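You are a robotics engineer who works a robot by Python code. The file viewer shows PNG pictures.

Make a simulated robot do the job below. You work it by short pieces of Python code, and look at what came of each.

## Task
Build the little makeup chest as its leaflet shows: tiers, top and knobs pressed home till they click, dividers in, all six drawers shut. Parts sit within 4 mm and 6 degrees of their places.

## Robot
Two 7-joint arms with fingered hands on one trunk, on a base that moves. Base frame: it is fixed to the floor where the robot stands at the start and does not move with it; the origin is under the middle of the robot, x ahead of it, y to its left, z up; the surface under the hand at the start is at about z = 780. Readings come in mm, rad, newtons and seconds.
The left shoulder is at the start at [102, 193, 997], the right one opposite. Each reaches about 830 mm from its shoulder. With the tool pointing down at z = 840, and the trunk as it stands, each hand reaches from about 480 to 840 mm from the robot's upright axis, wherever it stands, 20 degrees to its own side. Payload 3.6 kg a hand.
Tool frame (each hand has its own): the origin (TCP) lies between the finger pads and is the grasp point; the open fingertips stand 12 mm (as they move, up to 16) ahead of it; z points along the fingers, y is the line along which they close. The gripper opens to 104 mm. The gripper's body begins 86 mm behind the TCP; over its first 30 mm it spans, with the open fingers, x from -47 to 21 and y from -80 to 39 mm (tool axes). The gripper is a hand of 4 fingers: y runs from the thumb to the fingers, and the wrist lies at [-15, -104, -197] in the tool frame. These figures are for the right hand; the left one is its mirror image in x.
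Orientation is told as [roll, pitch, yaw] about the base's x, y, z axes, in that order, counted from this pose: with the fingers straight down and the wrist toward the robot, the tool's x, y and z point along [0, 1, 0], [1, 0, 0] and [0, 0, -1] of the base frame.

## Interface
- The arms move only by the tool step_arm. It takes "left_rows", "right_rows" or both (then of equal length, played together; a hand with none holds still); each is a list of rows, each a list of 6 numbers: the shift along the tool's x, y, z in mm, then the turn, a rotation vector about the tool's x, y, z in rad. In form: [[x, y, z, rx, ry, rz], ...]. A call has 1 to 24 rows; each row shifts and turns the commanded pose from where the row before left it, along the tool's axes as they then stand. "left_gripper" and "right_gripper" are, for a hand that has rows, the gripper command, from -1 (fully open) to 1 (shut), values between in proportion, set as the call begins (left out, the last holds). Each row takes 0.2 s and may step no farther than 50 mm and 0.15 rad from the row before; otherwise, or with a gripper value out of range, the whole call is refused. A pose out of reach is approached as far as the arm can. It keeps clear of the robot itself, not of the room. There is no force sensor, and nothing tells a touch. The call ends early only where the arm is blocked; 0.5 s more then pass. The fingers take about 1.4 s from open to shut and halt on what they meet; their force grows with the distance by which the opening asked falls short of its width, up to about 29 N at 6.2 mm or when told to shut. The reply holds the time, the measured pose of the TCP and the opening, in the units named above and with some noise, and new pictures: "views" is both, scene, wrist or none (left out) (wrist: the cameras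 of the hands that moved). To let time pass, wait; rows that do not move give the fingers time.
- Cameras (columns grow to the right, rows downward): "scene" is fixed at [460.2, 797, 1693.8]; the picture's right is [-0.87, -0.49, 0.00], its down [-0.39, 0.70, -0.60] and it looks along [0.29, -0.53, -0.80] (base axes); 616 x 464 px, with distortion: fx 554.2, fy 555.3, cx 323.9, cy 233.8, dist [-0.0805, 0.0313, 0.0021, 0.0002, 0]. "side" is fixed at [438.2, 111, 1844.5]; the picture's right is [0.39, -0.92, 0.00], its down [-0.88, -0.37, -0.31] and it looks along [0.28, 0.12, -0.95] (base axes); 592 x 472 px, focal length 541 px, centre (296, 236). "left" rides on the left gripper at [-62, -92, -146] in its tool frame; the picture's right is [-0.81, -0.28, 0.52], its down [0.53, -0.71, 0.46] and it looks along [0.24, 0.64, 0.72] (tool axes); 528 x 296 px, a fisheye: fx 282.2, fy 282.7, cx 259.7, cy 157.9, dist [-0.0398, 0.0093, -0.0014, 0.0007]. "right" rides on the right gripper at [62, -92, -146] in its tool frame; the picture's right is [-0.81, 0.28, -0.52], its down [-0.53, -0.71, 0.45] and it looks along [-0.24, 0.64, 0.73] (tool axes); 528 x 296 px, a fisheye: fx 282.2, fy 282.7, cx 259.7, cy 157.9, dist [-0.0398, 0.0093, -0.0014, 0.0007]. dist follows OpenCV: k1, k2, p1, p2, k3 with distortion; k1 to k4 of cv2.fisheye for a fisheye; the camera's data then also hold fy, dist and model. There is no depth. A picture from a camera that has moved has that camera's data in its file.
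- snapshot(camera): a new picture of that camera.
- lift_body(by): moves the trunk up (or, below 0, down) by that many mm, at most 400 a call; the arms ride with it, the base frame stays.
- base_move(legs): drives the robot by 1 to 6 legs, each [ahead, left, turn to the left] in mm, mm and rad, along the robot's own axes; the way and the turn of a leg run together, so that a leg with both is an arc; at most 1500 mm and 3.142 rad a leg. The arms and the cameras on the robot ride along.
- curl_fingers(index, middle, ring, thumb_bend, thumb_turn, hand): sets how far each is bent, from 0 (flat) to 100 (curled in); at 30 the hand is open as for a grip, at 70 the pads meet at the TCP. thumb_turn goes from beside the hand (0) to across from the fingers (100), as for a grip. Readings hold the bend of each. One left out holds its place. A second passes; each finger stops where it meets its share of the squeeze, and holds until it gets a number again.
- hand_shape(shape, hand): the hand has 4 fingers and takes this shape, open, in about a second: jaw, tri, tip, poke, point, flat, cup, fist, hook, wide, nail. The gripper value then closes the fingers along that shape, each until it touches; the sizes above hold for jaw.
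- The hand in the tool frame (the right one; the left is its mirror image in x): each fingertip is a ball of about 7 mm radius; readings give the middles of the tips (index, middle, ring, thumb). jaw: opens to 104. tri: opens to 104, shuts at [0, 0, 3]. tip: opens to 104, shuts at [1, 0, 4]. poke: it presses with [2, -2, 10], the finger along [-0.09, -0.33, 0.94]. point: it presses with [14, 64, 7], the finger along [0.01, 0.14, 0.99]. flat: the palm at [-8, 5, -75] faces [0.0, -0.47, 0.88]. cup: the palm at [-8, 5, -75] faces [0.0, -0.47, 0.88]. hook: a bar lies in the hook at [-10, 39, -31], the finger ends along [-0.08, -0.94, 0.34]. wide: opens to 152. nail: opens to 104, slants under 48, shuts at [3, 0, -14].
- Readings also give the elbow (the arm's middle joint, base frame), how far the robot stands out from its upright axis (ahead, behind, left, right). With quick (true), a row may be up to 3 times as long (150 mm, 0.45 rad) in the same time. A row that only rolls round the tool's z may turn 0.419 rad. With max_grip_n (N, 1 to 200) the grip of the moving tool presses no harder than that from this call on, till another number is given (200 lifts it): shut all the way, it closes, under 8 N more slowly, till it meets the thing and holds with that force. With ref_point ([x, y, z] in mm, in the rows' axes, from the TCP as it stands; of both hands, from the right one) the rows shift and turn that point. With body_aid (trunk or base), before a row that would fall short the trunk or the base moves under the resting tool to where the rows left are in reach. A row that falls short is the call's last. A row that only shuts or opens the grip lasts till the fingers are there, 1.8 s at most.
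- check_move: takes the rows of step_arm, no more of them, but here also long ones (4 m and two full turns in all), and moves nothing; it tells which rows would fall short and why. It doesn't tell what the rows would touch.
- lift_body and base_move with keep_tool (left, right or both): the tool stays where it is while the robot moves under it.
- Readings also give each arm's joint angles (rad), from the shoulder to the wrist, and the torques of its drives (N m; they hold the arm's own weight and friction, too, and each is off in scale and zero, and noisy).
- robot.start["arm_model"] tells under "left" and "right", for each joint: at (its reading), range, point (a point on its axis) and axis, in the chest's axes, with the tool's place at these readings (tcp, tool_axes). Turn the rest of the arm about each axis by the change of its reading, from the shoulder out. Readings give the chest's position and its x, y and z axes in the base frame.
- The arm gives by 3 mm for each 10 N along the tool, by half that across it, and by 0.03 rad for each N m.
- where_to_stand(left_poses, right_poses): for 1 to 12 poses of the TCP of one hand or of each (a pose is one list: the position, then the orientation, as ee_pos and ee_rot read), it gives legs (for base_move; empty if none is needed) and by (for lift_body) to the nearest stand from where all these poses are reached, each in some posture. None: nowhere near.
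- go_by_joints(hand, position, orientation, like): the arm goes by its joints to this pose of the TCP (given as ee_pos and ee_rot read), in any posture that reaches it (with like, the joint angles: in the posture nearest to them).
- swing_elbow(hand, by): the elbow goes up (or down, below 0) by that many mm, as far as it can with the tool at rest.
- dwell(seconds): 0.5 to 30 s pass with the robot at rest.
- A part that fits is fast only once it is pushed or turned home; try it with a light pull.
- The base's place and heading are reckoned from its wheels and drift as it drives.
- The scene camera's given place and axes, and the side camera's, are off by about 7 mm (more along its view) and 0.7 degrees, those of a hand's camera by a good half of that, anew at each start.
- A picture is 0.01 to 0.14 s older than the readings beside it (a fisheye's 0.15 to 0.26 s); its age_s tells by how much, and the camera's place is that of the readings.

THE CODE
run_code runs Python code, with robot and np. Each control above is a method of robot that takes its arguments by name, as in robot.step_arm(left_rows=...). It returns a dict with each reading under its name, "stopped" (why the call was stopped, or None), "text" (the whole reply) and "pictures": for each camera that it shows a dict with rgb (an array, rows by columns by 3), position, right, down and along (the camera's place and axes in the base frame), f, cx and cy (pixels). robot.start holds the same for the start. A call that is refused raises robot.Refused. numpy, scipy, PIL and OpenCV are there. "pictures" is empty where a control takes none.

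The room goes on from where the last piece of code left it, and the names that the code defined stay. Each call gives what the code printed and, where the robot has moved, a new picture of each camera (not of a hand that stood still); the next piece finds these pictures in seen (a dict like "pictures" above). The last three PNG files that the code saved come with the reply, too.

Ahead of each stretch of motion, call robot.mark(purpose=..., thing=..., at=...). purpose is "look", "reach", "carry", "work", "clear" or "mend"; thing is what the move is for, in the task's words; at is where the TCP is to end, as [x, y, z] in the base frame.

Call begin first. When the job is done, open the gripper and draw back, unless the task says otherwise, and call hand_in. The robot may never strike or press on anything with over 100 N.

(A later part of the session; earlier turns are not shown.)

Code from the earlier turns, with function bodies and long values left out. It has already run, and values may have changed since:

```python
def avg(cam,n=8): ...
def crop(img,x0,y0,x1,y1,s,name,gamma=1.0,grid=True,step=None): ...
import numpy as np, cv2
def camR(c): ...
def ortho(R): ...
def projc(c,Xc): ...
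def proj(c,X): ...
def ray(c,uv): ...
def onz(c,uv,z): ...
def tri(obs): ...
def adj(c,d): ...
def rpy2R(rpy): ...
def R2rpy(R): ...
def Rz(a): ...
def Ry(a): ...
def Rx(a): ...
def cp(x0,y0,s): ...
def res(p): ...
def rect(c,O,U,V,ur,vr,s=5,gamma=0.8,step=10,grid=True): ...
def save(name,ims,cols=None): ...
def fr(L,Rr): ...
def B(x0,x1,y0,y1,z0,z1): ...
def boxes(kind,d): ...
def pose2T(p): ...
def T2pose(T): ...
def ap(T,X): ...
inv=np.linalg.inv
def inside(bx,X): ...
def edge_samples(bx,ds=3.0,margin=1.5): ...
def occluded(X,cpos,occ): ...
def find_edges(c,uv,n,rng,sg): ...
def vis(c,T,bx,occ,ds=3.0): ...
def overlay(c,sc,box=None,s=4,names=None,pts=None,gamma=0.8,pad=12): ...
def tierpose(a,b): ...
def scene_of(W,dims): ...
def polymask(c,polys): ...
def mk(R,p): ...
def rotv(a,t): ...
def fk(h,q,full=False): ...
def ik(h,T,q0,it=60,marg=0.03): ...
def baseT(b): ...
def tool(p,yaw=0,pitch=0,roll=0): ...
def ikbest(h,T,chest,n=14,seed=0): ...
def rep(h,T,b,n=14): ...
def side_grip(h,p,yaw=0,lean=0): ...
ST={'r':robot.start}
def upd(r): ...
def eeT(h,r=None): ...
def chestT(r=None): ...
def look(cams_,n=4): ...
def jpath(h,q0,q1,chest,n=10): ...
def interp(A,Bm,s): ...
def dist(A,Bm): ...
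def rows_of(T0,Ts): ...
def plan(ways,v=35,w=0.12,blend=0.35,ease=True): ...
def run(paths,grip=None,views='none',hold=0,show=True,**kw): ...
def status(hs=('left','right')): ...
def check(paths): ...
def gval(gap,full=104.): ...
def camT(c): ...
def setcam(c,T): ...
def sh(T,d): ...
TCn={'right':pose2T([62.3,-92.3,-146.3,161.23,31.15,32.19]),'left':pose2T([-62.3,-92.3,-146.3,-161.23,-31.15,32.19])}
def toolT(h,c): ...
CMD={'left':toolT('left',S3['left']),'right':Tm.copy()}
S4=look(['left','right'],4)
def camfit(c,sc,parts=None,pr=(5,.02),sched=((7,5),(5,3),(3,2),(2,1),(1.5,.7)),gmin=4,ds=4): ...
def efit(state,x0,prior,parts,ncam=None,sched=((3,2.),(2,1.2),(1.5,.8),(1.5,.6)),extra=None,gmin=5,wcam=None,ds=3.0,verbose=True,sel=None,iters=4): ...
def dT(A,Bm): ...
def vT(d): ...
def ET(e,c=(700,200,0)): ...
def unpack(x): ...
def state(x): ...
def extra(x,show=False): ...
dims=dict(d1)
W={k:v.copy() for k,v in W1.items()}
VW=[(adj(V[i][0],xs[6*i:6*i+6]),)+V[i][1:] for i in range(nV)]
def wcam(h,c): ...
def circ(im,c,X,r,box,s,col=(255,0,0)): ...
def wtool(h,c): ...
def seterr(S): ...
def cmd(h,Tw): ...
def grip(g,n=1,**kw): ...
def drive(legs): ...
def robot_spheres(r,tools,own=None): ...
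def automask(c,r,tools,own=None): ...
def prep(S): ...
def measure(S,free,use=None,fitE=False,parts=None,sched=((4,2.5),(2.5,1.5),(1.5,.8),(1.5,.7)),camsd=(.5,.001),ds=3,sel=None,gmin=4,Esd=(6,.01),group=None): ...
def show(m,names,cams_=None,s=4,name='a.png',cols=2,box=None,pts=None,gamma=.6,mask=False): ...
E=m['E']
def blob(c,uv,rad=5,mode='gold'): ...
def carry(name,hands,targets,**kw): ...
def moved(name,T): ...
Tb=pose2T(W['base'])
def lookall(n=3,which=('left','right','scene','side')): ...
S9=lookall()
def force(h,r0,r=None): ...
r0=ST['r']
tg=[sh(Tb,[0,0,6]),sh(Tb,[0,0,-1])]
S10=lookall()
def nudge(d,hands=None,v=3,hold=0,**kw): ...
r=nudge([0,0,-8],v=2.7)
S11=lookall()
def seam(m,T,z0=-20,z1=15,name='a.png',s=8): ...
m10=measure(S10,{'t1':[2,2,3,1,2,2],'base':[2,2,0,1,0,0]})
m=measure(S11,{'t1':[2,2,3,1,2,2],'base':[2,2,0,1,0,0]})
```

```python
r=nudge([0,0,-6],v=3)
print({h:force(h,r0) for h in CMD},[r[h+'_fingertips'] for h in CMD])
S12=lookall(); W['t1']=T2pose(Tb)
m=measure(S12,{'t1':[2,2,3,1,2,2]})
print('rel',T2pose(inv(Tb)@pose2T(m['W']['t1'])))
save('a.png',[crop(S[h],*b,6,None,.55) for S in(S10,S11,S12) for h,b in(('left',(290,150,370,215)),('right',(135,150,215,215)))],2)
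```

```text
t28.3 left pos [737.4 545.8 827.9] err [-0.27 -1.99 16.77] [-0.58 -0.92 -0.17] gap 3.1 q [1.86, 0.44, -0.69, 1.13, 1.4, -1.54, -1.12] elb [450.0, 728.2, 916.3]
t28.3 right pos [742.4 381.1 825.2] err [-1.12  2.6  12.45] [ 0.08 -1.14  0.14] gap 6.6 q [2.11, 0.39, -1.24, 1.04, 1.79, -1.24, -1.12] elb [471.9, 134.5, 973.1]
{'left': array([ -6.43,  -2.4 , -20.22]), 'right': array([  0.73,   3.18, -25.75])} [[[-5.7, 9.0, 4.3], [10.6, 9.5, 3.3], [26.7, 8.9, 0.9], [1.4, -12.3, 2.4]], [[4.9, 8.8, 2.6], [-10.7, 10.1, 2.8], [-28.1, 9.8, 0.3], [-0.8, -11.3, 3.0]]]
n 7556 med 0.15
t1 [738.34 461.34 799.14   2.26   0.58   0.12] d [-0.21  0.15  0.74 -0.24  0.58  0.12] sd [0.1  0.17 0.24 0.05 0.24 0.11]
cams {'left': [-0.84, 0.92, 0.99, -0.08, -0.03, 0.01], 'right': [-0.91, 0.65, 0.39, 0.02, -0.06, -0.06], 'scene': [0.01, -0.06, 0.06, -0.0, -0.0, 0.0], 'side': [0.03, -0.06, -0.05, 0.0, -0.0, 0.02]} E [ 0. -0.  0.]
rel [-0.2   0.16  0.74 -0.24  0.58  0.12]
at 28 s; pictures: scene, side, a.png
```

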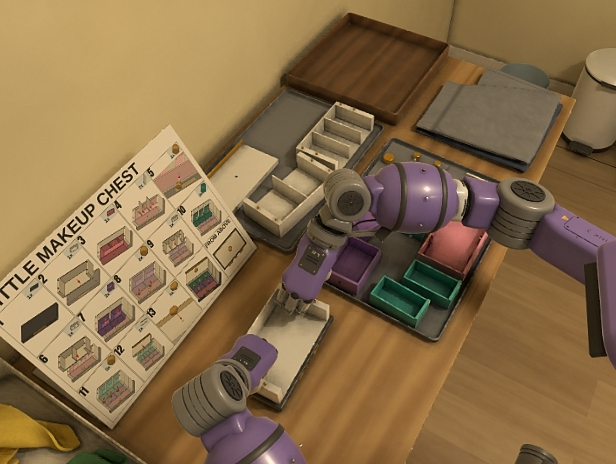

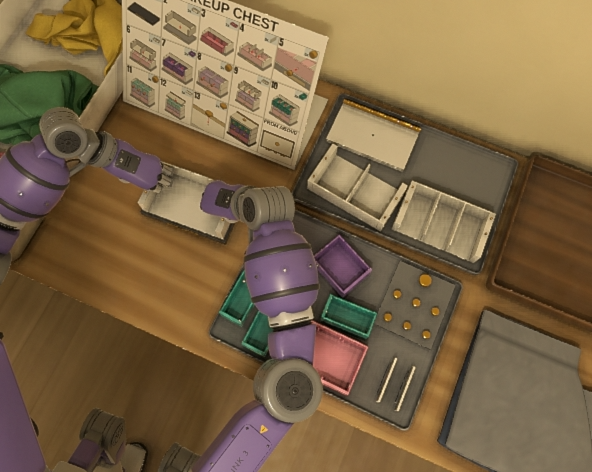

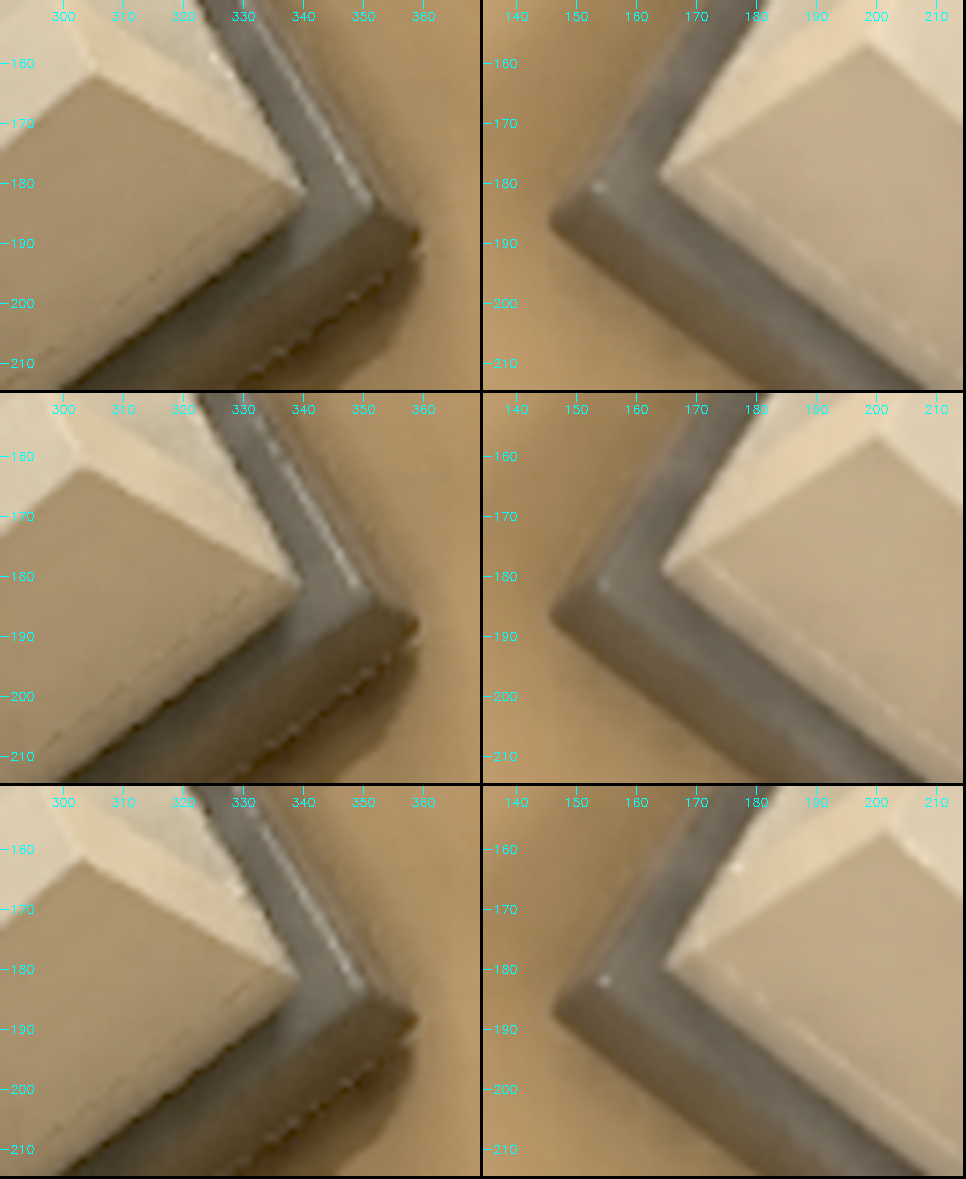

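```python
robot.mark(purpose='work',thing='bottom tier, light pull to check the fit',at=[741,377,830])
r=nudge([0,0,20],v=5)
print({h:force(h,r0) for h in CMD})
S13=lookall()
m=measure(S13,{'t1':[2,2,4,1,2,2]})
print('rel',T2pose(inv(Tb)@pose2T(m['W']['t1'])))
save('a.png',[crop(S[h],*b,6,None,.55) for S in(S12,S13) for h,b in(('left',(290,150,370,215)),('right',(135,150,215,215)))],2)
```

```text
t29.6 left pos [737.5 547.3 831.3] err [-0.17 -0.49  0.17] [-0.34  0.24 -0.16] gap 3.0 q [1.88, 0.44, -0.69, 1.12, 1.41, -1.56, -1.11] elb [450.5, 725.7, 920.6]
t29.6 right pos [742.5 380.4 827.3] err [-1.02  1.9  -5.45] [-0.3  -0.24  0.37] gap 6.0 q [2.12, 0.39, -1.24, 1.04, 1.78, -1.26, -1.11] elb [472.3, 132.8, 973.4]
{'left': array([-0.05,  1.55,  4.82]), 'right': array([ 0.49, -1.65,  4.94])}
n 7516 med 0.148
t1 [738.78 461.22 799.48   2.2    0.17  -0.06] d [ 0.23  0.03  1.08 -0.31  0.17 -0.06] sd [0.1  0.18 0.25 0.05 0.23 0.12]
cams {'left': [0.51, -0.53, 1.79, -0.06, 0.03, -0.0], 'right': [-1.35, 0.72, -0.37, -0.0, -0.08, -0.03], 'scene': [0.08, 0.05, -0.05, 0.0, -0.0, -0.02], 'side': [0.0, -0.05, -0.05, 0.0, -0.0, 0.01]} E [-0. -0.  0.]
rel [ 0.23  0.02  1.08 -0.31  0.17 -0.06]
at 30 s; pictures: scene, right, left, side, a.png
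```

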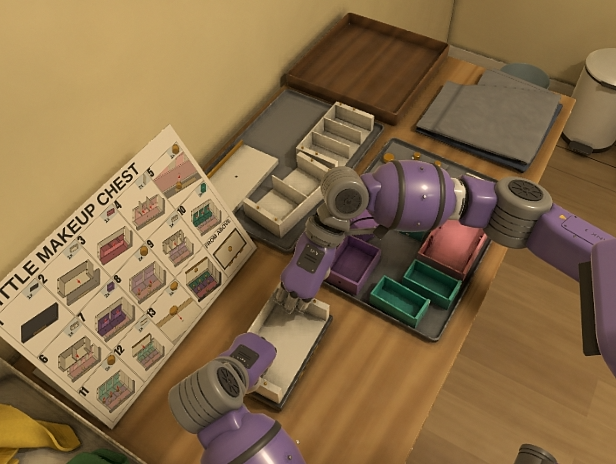

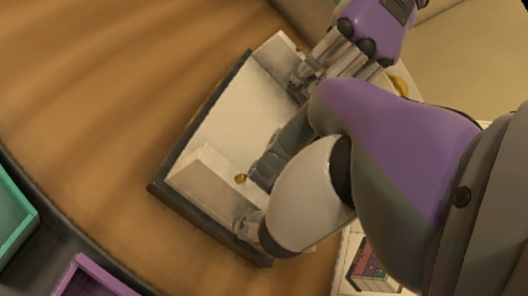

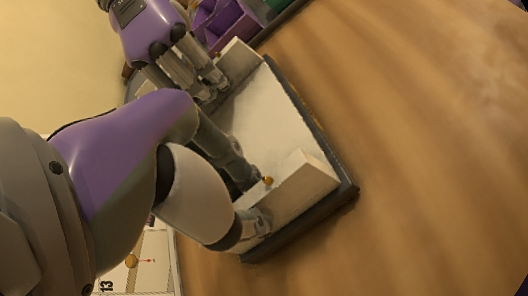

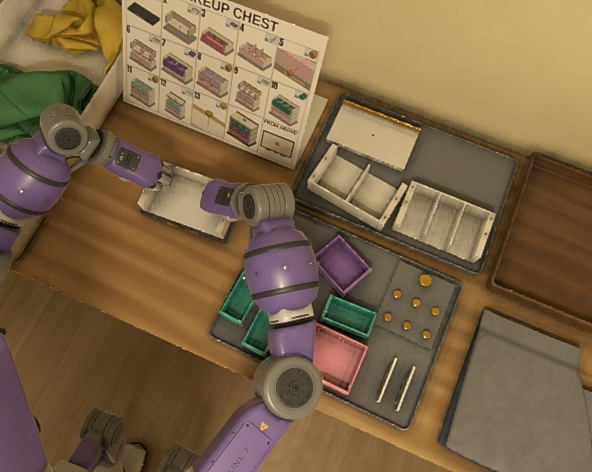

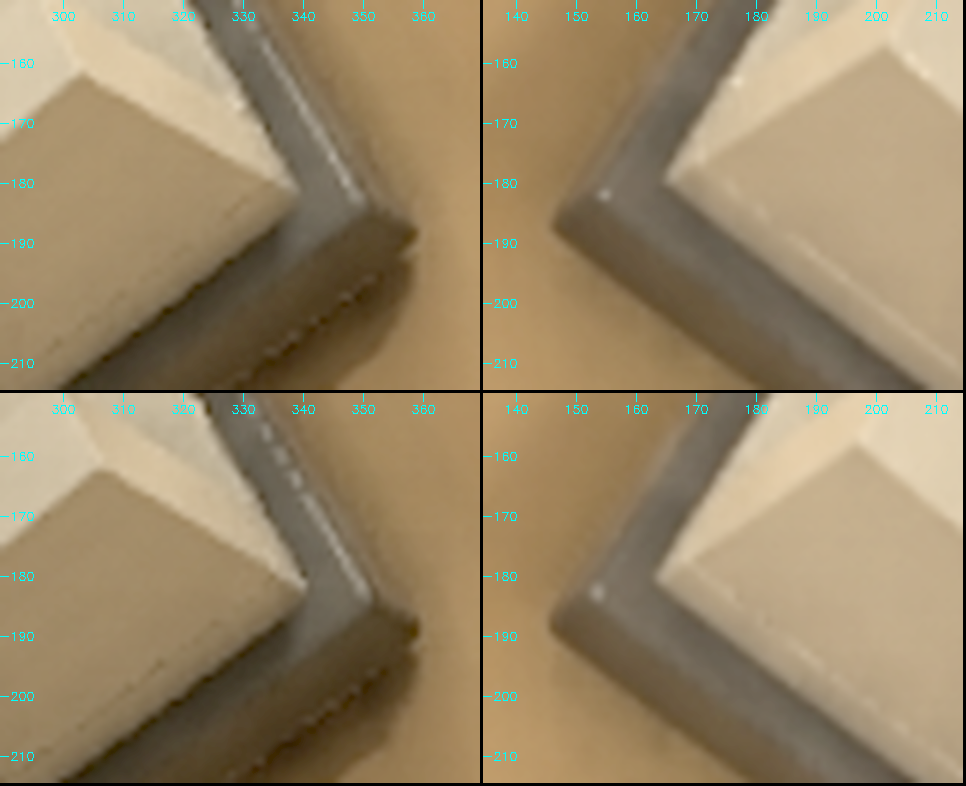

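```python
W['t1']=np.array([738.55,461.2,799.1,2.25,0,0]); W['base'][2]=799.1; dims['bH']=16.3
robot.mark(purpose='clear',thing='bottom tier',at=[743,380,928])
r=run({h:[sh(CMD[h],[0,0,-4])]*3 for h in CMD},grip={h:gval(36) for h in CMD})
print({h:force(h,r0) for h in CMD})
if min(r['left_finger_gap'],r['right_finger_gap'])>25:
    r=upd(robot.lift_body(by=100)); print(r['text'])
```

```text
t30.7 left pos [737.3 547.5 830.4] err [-0.37 -0.29  3.27] [-0.22  0.01  0.01] gap 32.4 q [1.87, 0.44, -0.69, 1.13, 1.4, -1.56, -1.11] elb [452.3, 726.4, 916.0]
t30.7 right pos [743.  379.7 827.5] err [-0.52  1.2  -1.25] [-0.29 -0.41  0.37] gap 30.6 q [2.12, 0.39, -1.23, 1.03, 1.78, -1.26, -1.12] elb [474.6, 135.3, 979.0]
{'left': array([-0.18, -0.54, -1.28]), 'right': array([-0.34,  0.11, -1.25])}
t: 32.5
left_ee_pos: [738.0, 546.4, 926.9]
left_ee_rot: [0.205, 0.004, -1.535]
left_finger_gap: 36.2
left_shape: jaw
left_bend: [56.0, 57.0, 57.0, 57.0, 100.0]
left_fingertips: [[-5.8, 24.1, 3.7], [11.5, 24.2, 3.9], [28.0, 24.5, -0.3], [0.8, -26.6, 2.9]]
left_joint angles: [1.789, 0.302, -0.483, 0.977, 1.206, -1.655, -1.215]
left_joint torques: [16.83, 1.56, 3.33, 4.07, 0.56, 0.33, 0.04]
left_elbow: [443.7, 691.3, 1012.5]
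right_ee_pos: [742.9, 379.4, 926.7]
right_ee_rot: [-0.212, -0.004, 1.623]
right_finger_gap: 36.4
right_shape: jaw
right_bend: [56.0, 56.0, 56.0, 55.0, 100.0]
right_fingertips: [[5.7, 25.4, 4.7], [-11.9, 25.1, 4.4], [-28.1, 25.9, 0.3], [-1.1, -26.3, 2.8]]
right_joint angles: [1.874, 0.188, -0.684, 0.867, 1.312, -1.527, -1.206]
right_joint torques: [20.24, -0.4, 4.2, 5.22, 0.63, 0.29, 0.02]
right_elbow: [459.2, 190.3, 1031.6]
trunk travel left (down, up): [-327.0, 209.0]
robot x, y, heading: [72.3, 418.7, 0.006]
stands out: [707.0, 279.0, 347.0, 308.0]
chest position: [137.6, 417.8, 1105.3]
chest axes: [[0.8389, 0.0026, -0.5443], [-0.0031, 1.0, 0.0], [0.5443, 0.0017, 0.8389]]
at 32 s; pictures: scene, right, left, side
```

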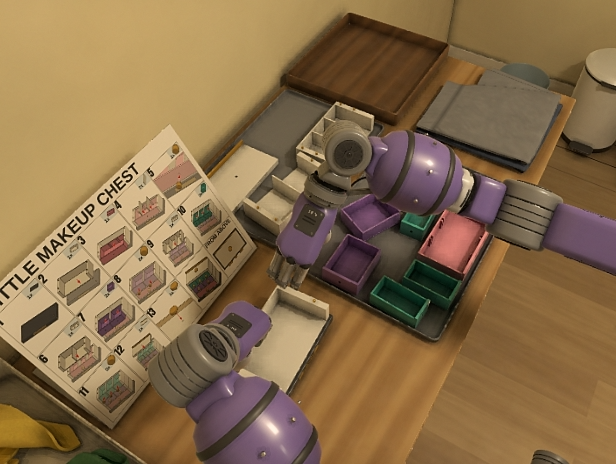

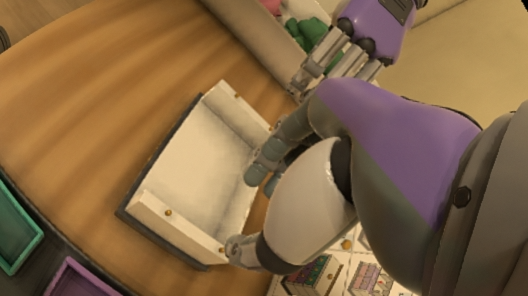

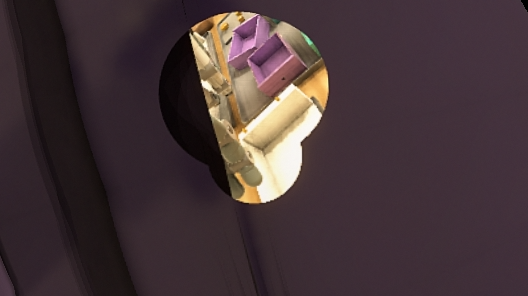

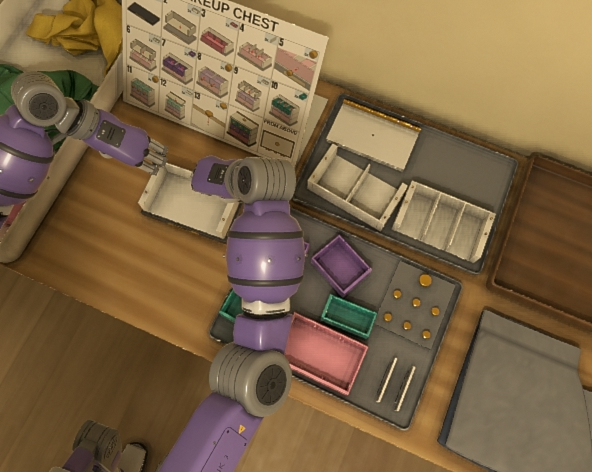

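```python
S14=lookall(2,('left','right'))
for h in CMD: CMD[h]=toolT(h,S14[h])
ERR={h:np.eye(4) for h in CMD}
def camclear(h,q):
    T,P,A=fk(h,q,True); c=ap(T,TCn[h][:3,3]); u=(P[3]-P[5]); u/=np.linalg.norm(u); d=c-P[5]; return round(float(np.linalg.norm(d-(d@u)*u))),round(float(d@u))
for r in (S4['r'],S9['r'],S14['r']): print([camclear(h,r[h+'_joint angles']) for h in CMD])
Tp=pose2T(W['pk']); Gp=Tp@tool([2.5,3,28.5],0)
LV=side_grip('left',[745,625,905],25,25)
ch=chestT()
for h,T in(('right',Gp),('right',sh(Gp,[0,0,60])),('left',LV)):
    print(h,[(round(a,2),q.round(1).tolist(),e.round().tolist(),camclear(h,q)) for a,q,e in ikbest(h,T,ch,20) if q[0]>0.5 and q[5]<0][:3])
p=plan({'right':[cmd('right',tool([620,235,925],42,0,0)),cmd('right',sh(Gp,[0,0,62]))],'left':[cmd('left',interp(CMD['left'],LV,.6)),cmd('left',LV)]},v=32,w=.12); check(p)
```

```text
[(48, 80), (63, 69)]
[(50, 79), (68, 64)]
[(44, 82), (53, 77)]
right [(np.float64(0.19), [0.6, 0.4, 0.3, 2.3, 0.5, -1.8, 0.1], [195.0, 96.0, 812.0], (90, 24)), (np.float64(0.19), [2.1, 1.5, -1.9, 2.3, 0.8, -1.0, 1.1], [192.0, -86.0, 1085.0], (59, -72)), (np.float64(0.19), [0.7, 1.5, -0.4, 2.3, 0.8, -1.0, 1.0], [186.0, -85.0, 1068.0], (62, -70))]
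right [(np.float64(0.15), [0.6, 1.2, 0.1, 2.4, 0.9, -1.4, 0.7], [182.0, -64.0, 976.0], (86, -37)), (np.float64(0.15), [0.6, 0.9, 0.2, 2.4, 0.8, -1.6, 0.5], [195.0, -28.0, 915.0], (92, -17)), (np.float64(0.15), [2.0, 1.6, -1.5, 2.4, 1.0, -1.1, 1.0], [181.0, -87.0, 1092.0], (68, -64))]
left [(np.float64(0.87), [1.7, 0.7, -0.9, 1.4, 1.3, -1.1, -0.8], [384.0, 805.0, 1009.0], (82, 44)), (np.float64(0.76), [1.6, 0.7, -0.7, 1.4, 1.2, -1.2, -0.8], [387.0, 788.0, 984.0], (78, 52)), (np.float64(0.72), [1.6, 0.6, -0.6, 1.4, 1.1, -1.3, -0.8], [388.0, 782.0, 976.0], (76, 55))]
15 rows: every row is in reach
left fingertips at the last pose, as now bent (base frame): [[753.0, 603.0, 900.0], [767.0, 610.0, 907.0], [779.0, 616.0, 918.0], [736.0, 652.0, 904.0]]
right fingertips at the last pose, as now bent (base frame): [[538.0, 112.0, 870.0], [537.0, 95.0, 870.0], [538.0, 78.0, 874.0], [487.0, 106.0, 872.0]]
at 32 s; pictures: scene, side
```

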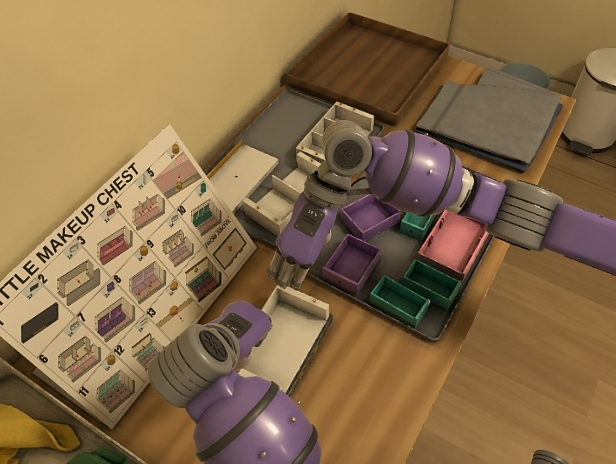

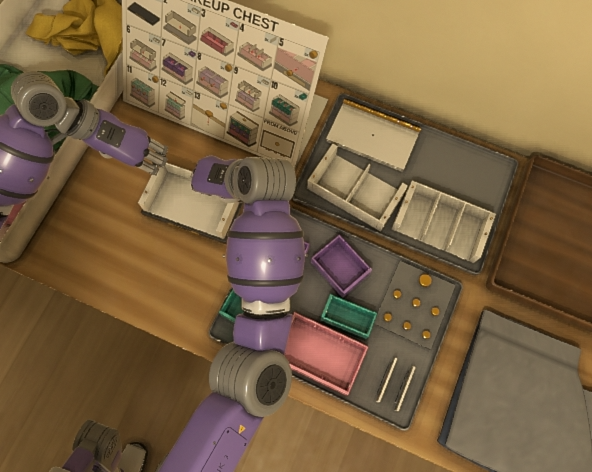

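```python
robot.mark(purpose='reach',thing='wide pink drawer',at=Gp[:3,3].round().tolist())
r=run(p,grip={'right':gval(30)})
S15=lookall(3)
m=measure(S15,{'pk':[1,1,.5,1,0,0],'t1':[1,1,.5,.5,0,0]},group={'t1':['base']})
show(m,['pk'],['right'],s=5,cols=1)
show(m,['t1','base'],['left'],s=4,name='b.png',cols=1)
```

```text
t36.0 right pos [513.4 105.8 876.2] err [ 0.38 -1.17  0.82] [0.35 0.22 0.08] gap 29.2 q [0.61, 1.04, 0.15, 2.35, 0.89, -1.55, 0.61] elb [193.4, -45.4, 944.3]
t36.0 left pos [744.9 626.8 906.2] err [-0.02 -0.7   1.2 ] [ 0.06 -0.27 -0.14] gap 36.2 q [1.5, 0.52, -0.41, 1.44, 0.97, -1.4, -0.9] elb [391.7, 756.3, 949.5]
n 12771 med 0.147
pk [507.48 103.07 784.86  -2.34  -0.    -0.  ] d [ 0.08  0.11 -0.01 -0.04 -0.   -0.  ] sd [0.1  0.13 0.22 0.09 0.   0.  ]
t1 [739.05 460.77 799.35   2.56  -0.     0.  ] d [ 0.5  -0.43  0.25  0.31 -0.    0.  ] sd [0.11 0.12 0.19 0.06 0.   0.  ]
cams {'left': [1.1, -0.46, 0.55, -0.02, 0.09, -0.02], 'right': [-0.18, -0.05, 0.47, 0.2, -0.18, -0.18], 'scene': [0.1, 0.0, 0.01, -0.0, -0.01, -0.0], 'side': [0.02, -0.04, -0.08, 0.0, -0.0, 0.01]} E [-0. -0.  0.]
at 36 s; pictures: scene, right, left, side, a.png, b.png
```

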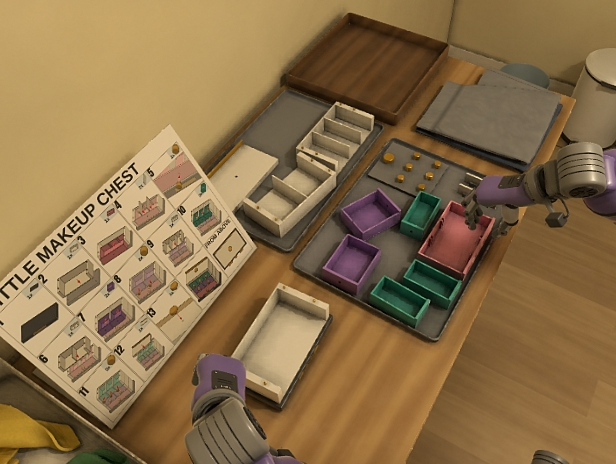

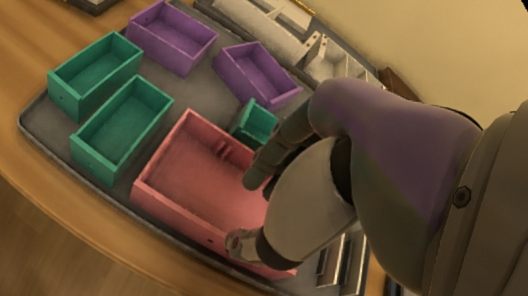

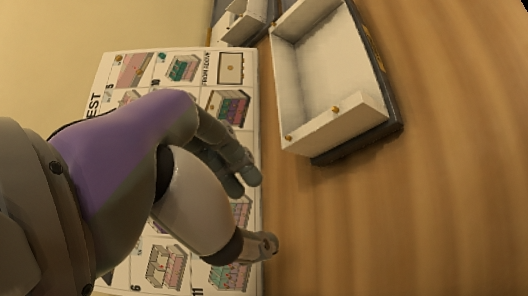

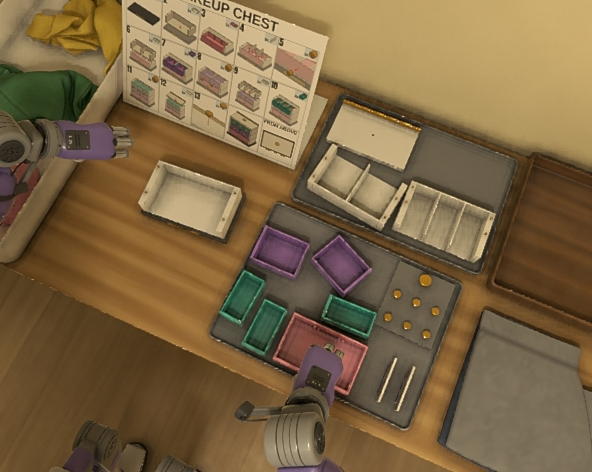

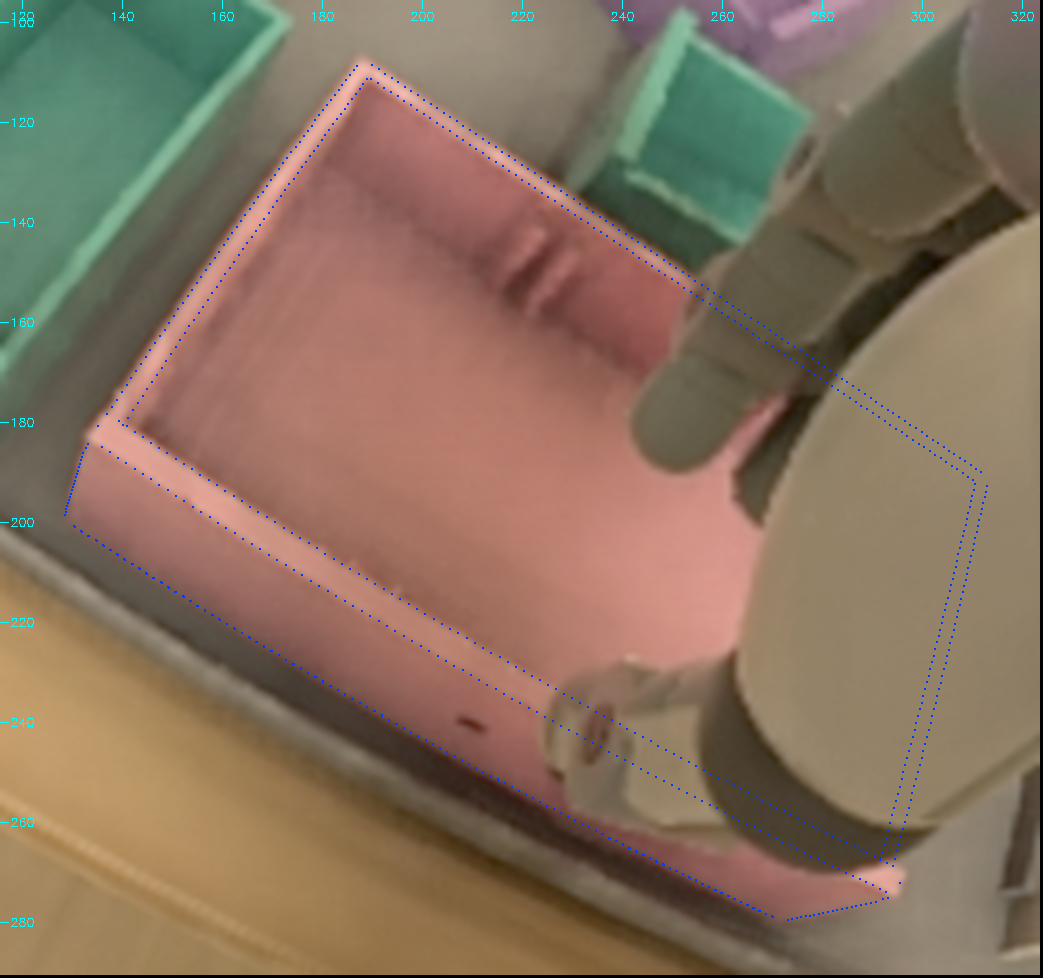

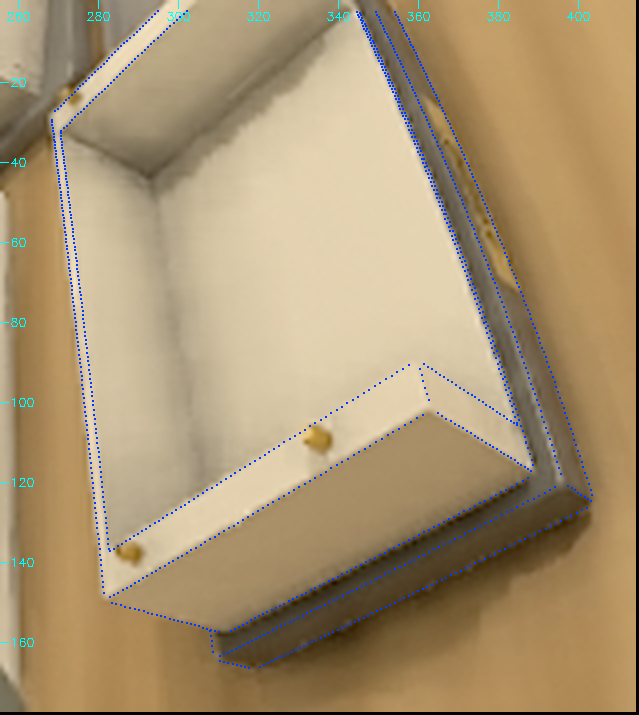

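```python
m=measure(S15,{'pk':[1,1,.5,1,0,0],'t1':[1,1,.5,.5,0,0]},group={'t1':['base']},fitE=True,Esd=(2,.005))
E=m['E']; W.update({k:m['W'][k] for k in('pk','t1','base')})
Tp=pose2T(W['pk']); T1=pose2T(W['t1'])
ims=[rect(c,ap(Tp,[91.5,0,0]),-Tp[:3,1],Tp[:3,2],(-80,80),(-5,45),7,.6) for c in(m['cams']['right'],VW[2][0],VW[3][0],VW[4][0])]
save('a.png',ims,1)
ims=[rect(m['cams']['left'],ap(T1,[46.5,0,0]),-T1[:3,1],T1[:3,2],(-90,90),(-10,50),6,.8),rect(m['cams']['left'],ap(T1,[0,-78,0]),-T1[:3,0],T1[:3,2],(-90,90),(-10,50),6,.8),rect(m['cams']['right'],ap(Tp,[0,0,0]),-Tp[:3,1],Tp[:3,2],(-90,90),(-10,50),6,.6)]
save('b.png',ims,1)
```

```text
n 12775 med 0.146
pk [507.49 102.98 784.89  -2.33  -0.    -0.  ] d [ 0.09  0.02  0.01 -0.03 -0.   -0.  ] sd [0.1  0.13 0.22 0.09 0.   0.  ]
t1 [738.92 460.73 799.38   2.64  -0.     0.  ] d [ 0.37 -0.47  0.28  0.39 -0.    0.  ] sd [0.12 0.12 0.19 0.06 0.   0.  ]
cams {'left': [0.63, -0.38, 0.97, 0.04, 0.1, 0.04], 'right': [-0.76, -0.03, -0.14, 0.11, -0.12, -0.03], 'scene': [0.14, 0.03, 0.03, 0.0, -0.01, -0.01], 'side': [0.02, -0.03, -0.07, 0.0, -0.0, -0.0]} E [-0.25 -0.15  0.22]
at 36 s; pictures: a.png, b.png
```

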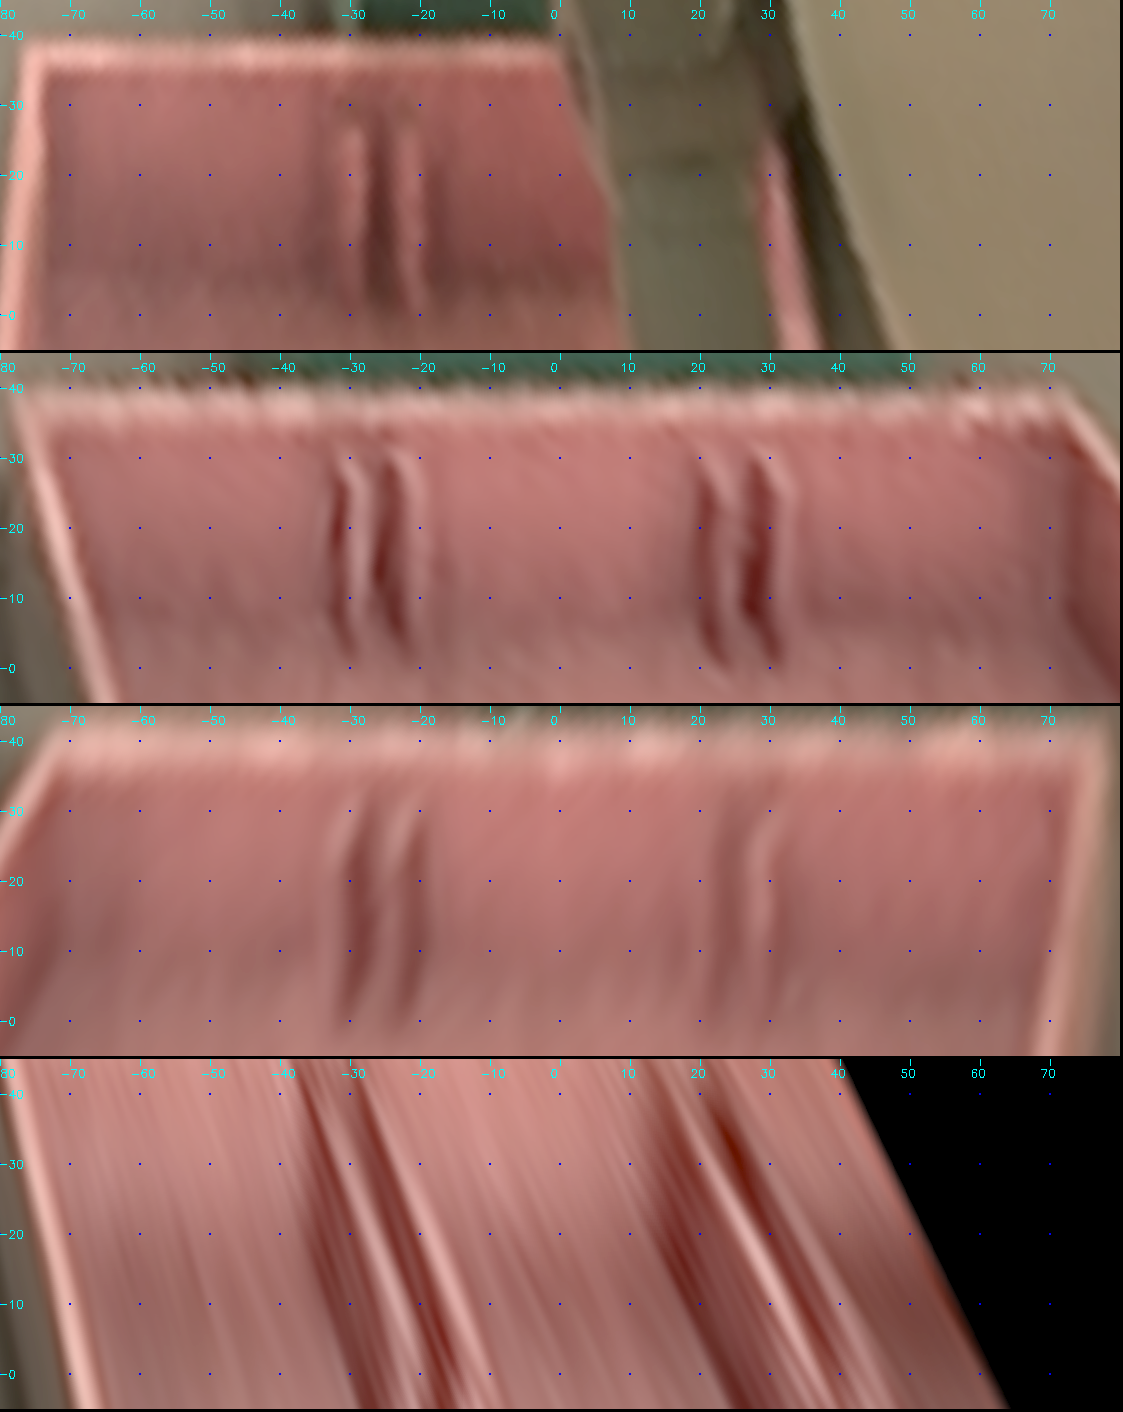

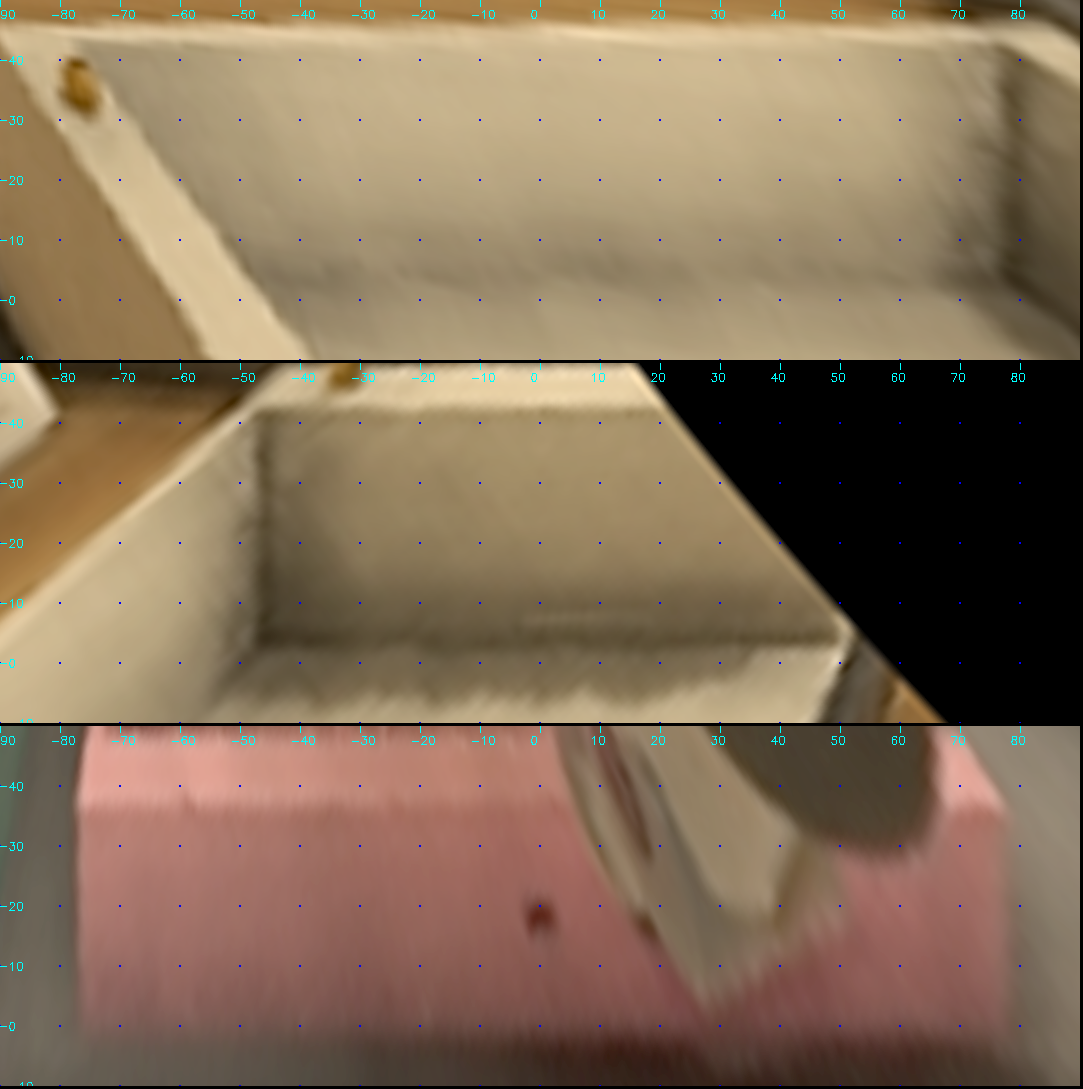

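```python
dims['tf']=3.0
r=upd(robot.hand_shape(shape='tri',hand='right')); print(r['right_fingertips'],r['right_bend'],r['right_finger_gap'])
seterr(S15)
Gp=Tp@tool([2.6,2.5,27.5],0)
p=plan({'right':[cmd('right',sh(Gp,[0,0,28]))]},v=9)
r=run(p,grip={'right':gval(28)},hold=1); print(r['right_fingertips'],r['right_bend'],r['right_finger_gap'])
```

```text
[[8.0, 58.4, 3.1], [-9.7, 58.0, 4.0], [-24.7, -7.0, -51.0], [0.6, -59.0, 0.6]] [32.0, 30.0, 92.0, 34.0, 98.0] 95.8
t38.9 right pos [512.3 107.7 841.1] err [ 0.51 -0.5   0.91] [0.09 0.34 0.28] gap 28.1 q [0.53, 0.99, 0.12, 2.34, 0.78, -1.48, 0.6] elb [179.1, -37.9, 927.0]
[[8.3, 17.6, 3.0], [-8.8, 18.9, 2.9], [-24.7, -7.8, -55.8], [0.7, -17.0, 1.5]] [62.0, 62.0, 96.0, 60.0, 100.0] 28.1
at 39 s; pictures: scene, right, side
```

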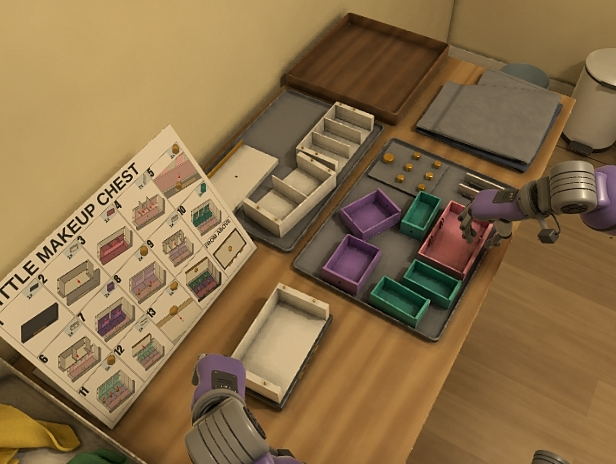

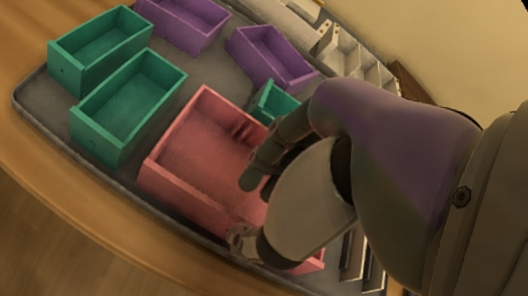

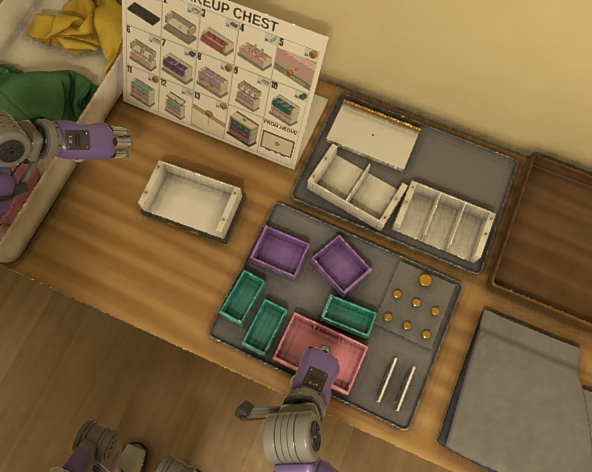

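```python
Gp=Tp@tool([2.4,0.3,27.5],0)
r=run(plan({'right':[cmd('right',Gp)]},v=9))
r=grip({'right':1}); print(r['right_fingertips'],r['right_bend'])
S16=lookall(3)
m=measure(S16,{'pk':[1.5,1.5,1,2,2,2]})
print(T2pose(inv(Gp)@m['tools']['right']))
show(m,['pk'],['right'],s=5,cols=1)
```

```text
t40.4 right pos [511.7 106.2 810.8] err [ 0.2   0.19 -1.39] [0.09 0.34 0.28] gap 27.5 q [0.45, 0.96, 0.11, 2.31, 0.72, -1.4, 0.57] elb [164.0, -29.5, 919.4]
t42.3 right pos [511.9 106.1 811. ] err [ 0.4   0.09 -1.19] [0.09 0.22 0.28] gap 0.2 q [0.45, 0.96, 0.11, 2.31, 0.72, -1.4, 0.57] elb [164.0, -29.5, 919.4]
[[7.9, 6.1, 4.4], [-10.2, 5.2, 3.4], [-24.5, -8.0, -59.9], [0.3, -7.8, 1.9]] [70.0, 71.0, 98.0, 69.0, 100.0]
n 12084 med 0.149
pk [507.21 102.38 785.05  -5.16   0.59   0.86] d [-0.28 -0.6   0.16 -2.83  0.59  0.86] sd [0.17 0.18 0.35 0.14 0.16 0.28]
cams {'left': [0.33, -0.43, 0.82, 0.05, 0.05, 0.02], 'right': [0.09, -0.31, 1.01, -0.06, -0.01, 0.04], 'scene': [0.15, 0.02, 0.02, 0.0, -0.01, -0.01], 'side': [0.02, -0.03, -0.03, 0.0, -0.0, -0.0]} E [ 0. -0. -0.]
[ 0.93 -0.67  1.57 -0.27 -0.19  0.15]
at 42 s; pictures: scene, right, side, a.png
```

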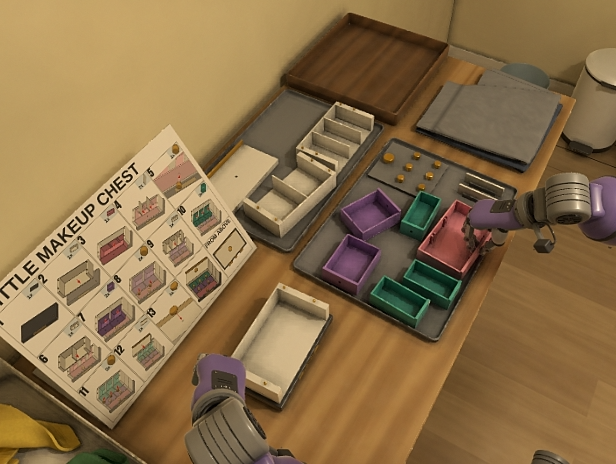

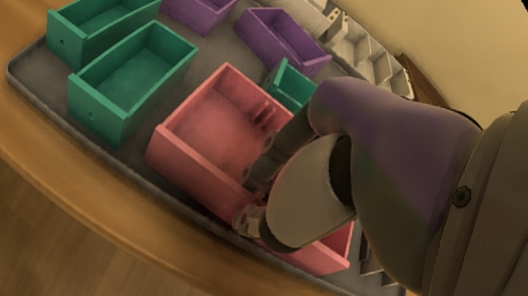

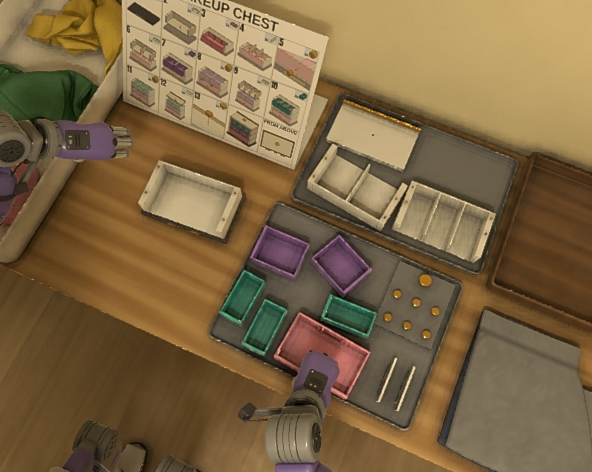

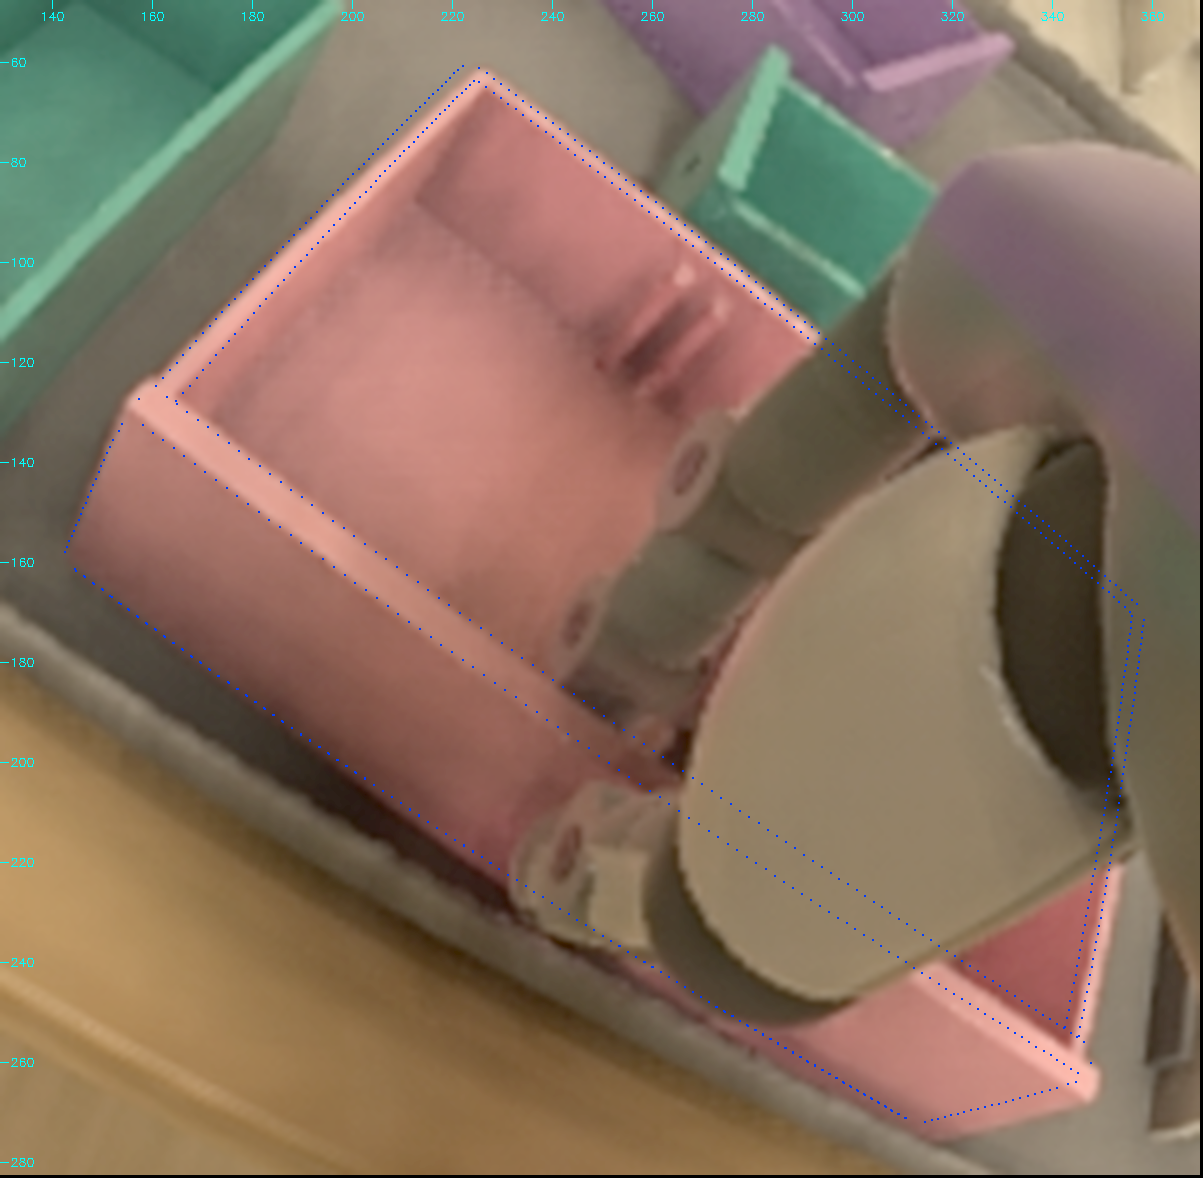

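```python
W['pk']=m['W']['pk']; W['pk'][3]=-6.5
m=measure(S16,{'pk':[2,2,1,3,2,2]},sched=((6,4),(4,2.5),(2.5,1.5),(1.5,.8),(1.5,.7)))
W['pk']=m['W']['pk']; GH=inv(m['tools']['right'])@pose2T(W['pk'])
robot.mark(purpose='carry',thing='wide pink drawer',at=[688,459,830])
r=run(plan({'right':[sh(CMD['right'],[0,0,20]),sh(CMD['right'],[0,0,62])]},v=[8,16])); print(r['right_fingertips'])
S17=lookall(3)
W['pk']=T2pose(wtool('right',S17['right'])@GH)
BIG=((10,7),(7,5),(5,3),(3,2),(2,1),(1.5,.7))
m=measure(S17,{'pk':[3,3,3,4,6,4]},sched=BIG)
show(m,['pk'],['right','scene','side'],s=4,cols=2)
```

```text
n 12125 med 0.139
pk [505.66 102.73 785.89  -6.97   0.63  -0.04] d [-1.55  0.35  0.84 -0.47  0.04 -0.91] sd [0.14 0.15 0.31 0.1  0.14 0.24]
cams {'left': [0.34, -0.44, 0.81, 0.05, 0.05, 0.02], 'right': [0.02, -0.32, 1.06, -0.06, -0.0, 0.05], 'scene': [0.15, 0.02, 0.03, 0.0, -0.01, -0.01], 'side': [0.04, -0.02, -0.03, 0.0, -0.0, -0.0]} E [ 0. -0. -0.]
t44.1 right pos [511.6 106.4 874. ] err [ 0.1   0.39 -0.19] [0.09 0.4  0.28] gap 0.0 q [0.6, 1.04, 0.16, 2.35, 0.88, -1.54, 0.61] elb [189.8, -48.5, 940.9]
[[11.1, 4.8, 4.1], [-9.0, 7.0, 5.1], [-25.2, -4.3, -64.5], [0.4, -7.3, 2.2]]
n 12293 med 0.152
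pk [500.05 103.2  855.15   1.89   4.05   5.54] d [-4.81  0.94  5.64  8.82  3.41  5.61] sd [0.15 0.16 0.43 0.12 0.3  0.27]
cams {'left': [0.21, -0.48, 0.91, 0.05, 0.05, 0.03], 'right': [-0.48, 0.68, 2.33, -0.1, 0.0, 0.03], 'scene': [0.14, 0.01, -0.0, 0.0, -0.01, -0.01], 'side': [0.15, -0.01, -0.02, 0.0, -0.01, -0.01]} E [ 0. -0. -0.]
at 44 s; pictures: scene, right, side, a.png
```

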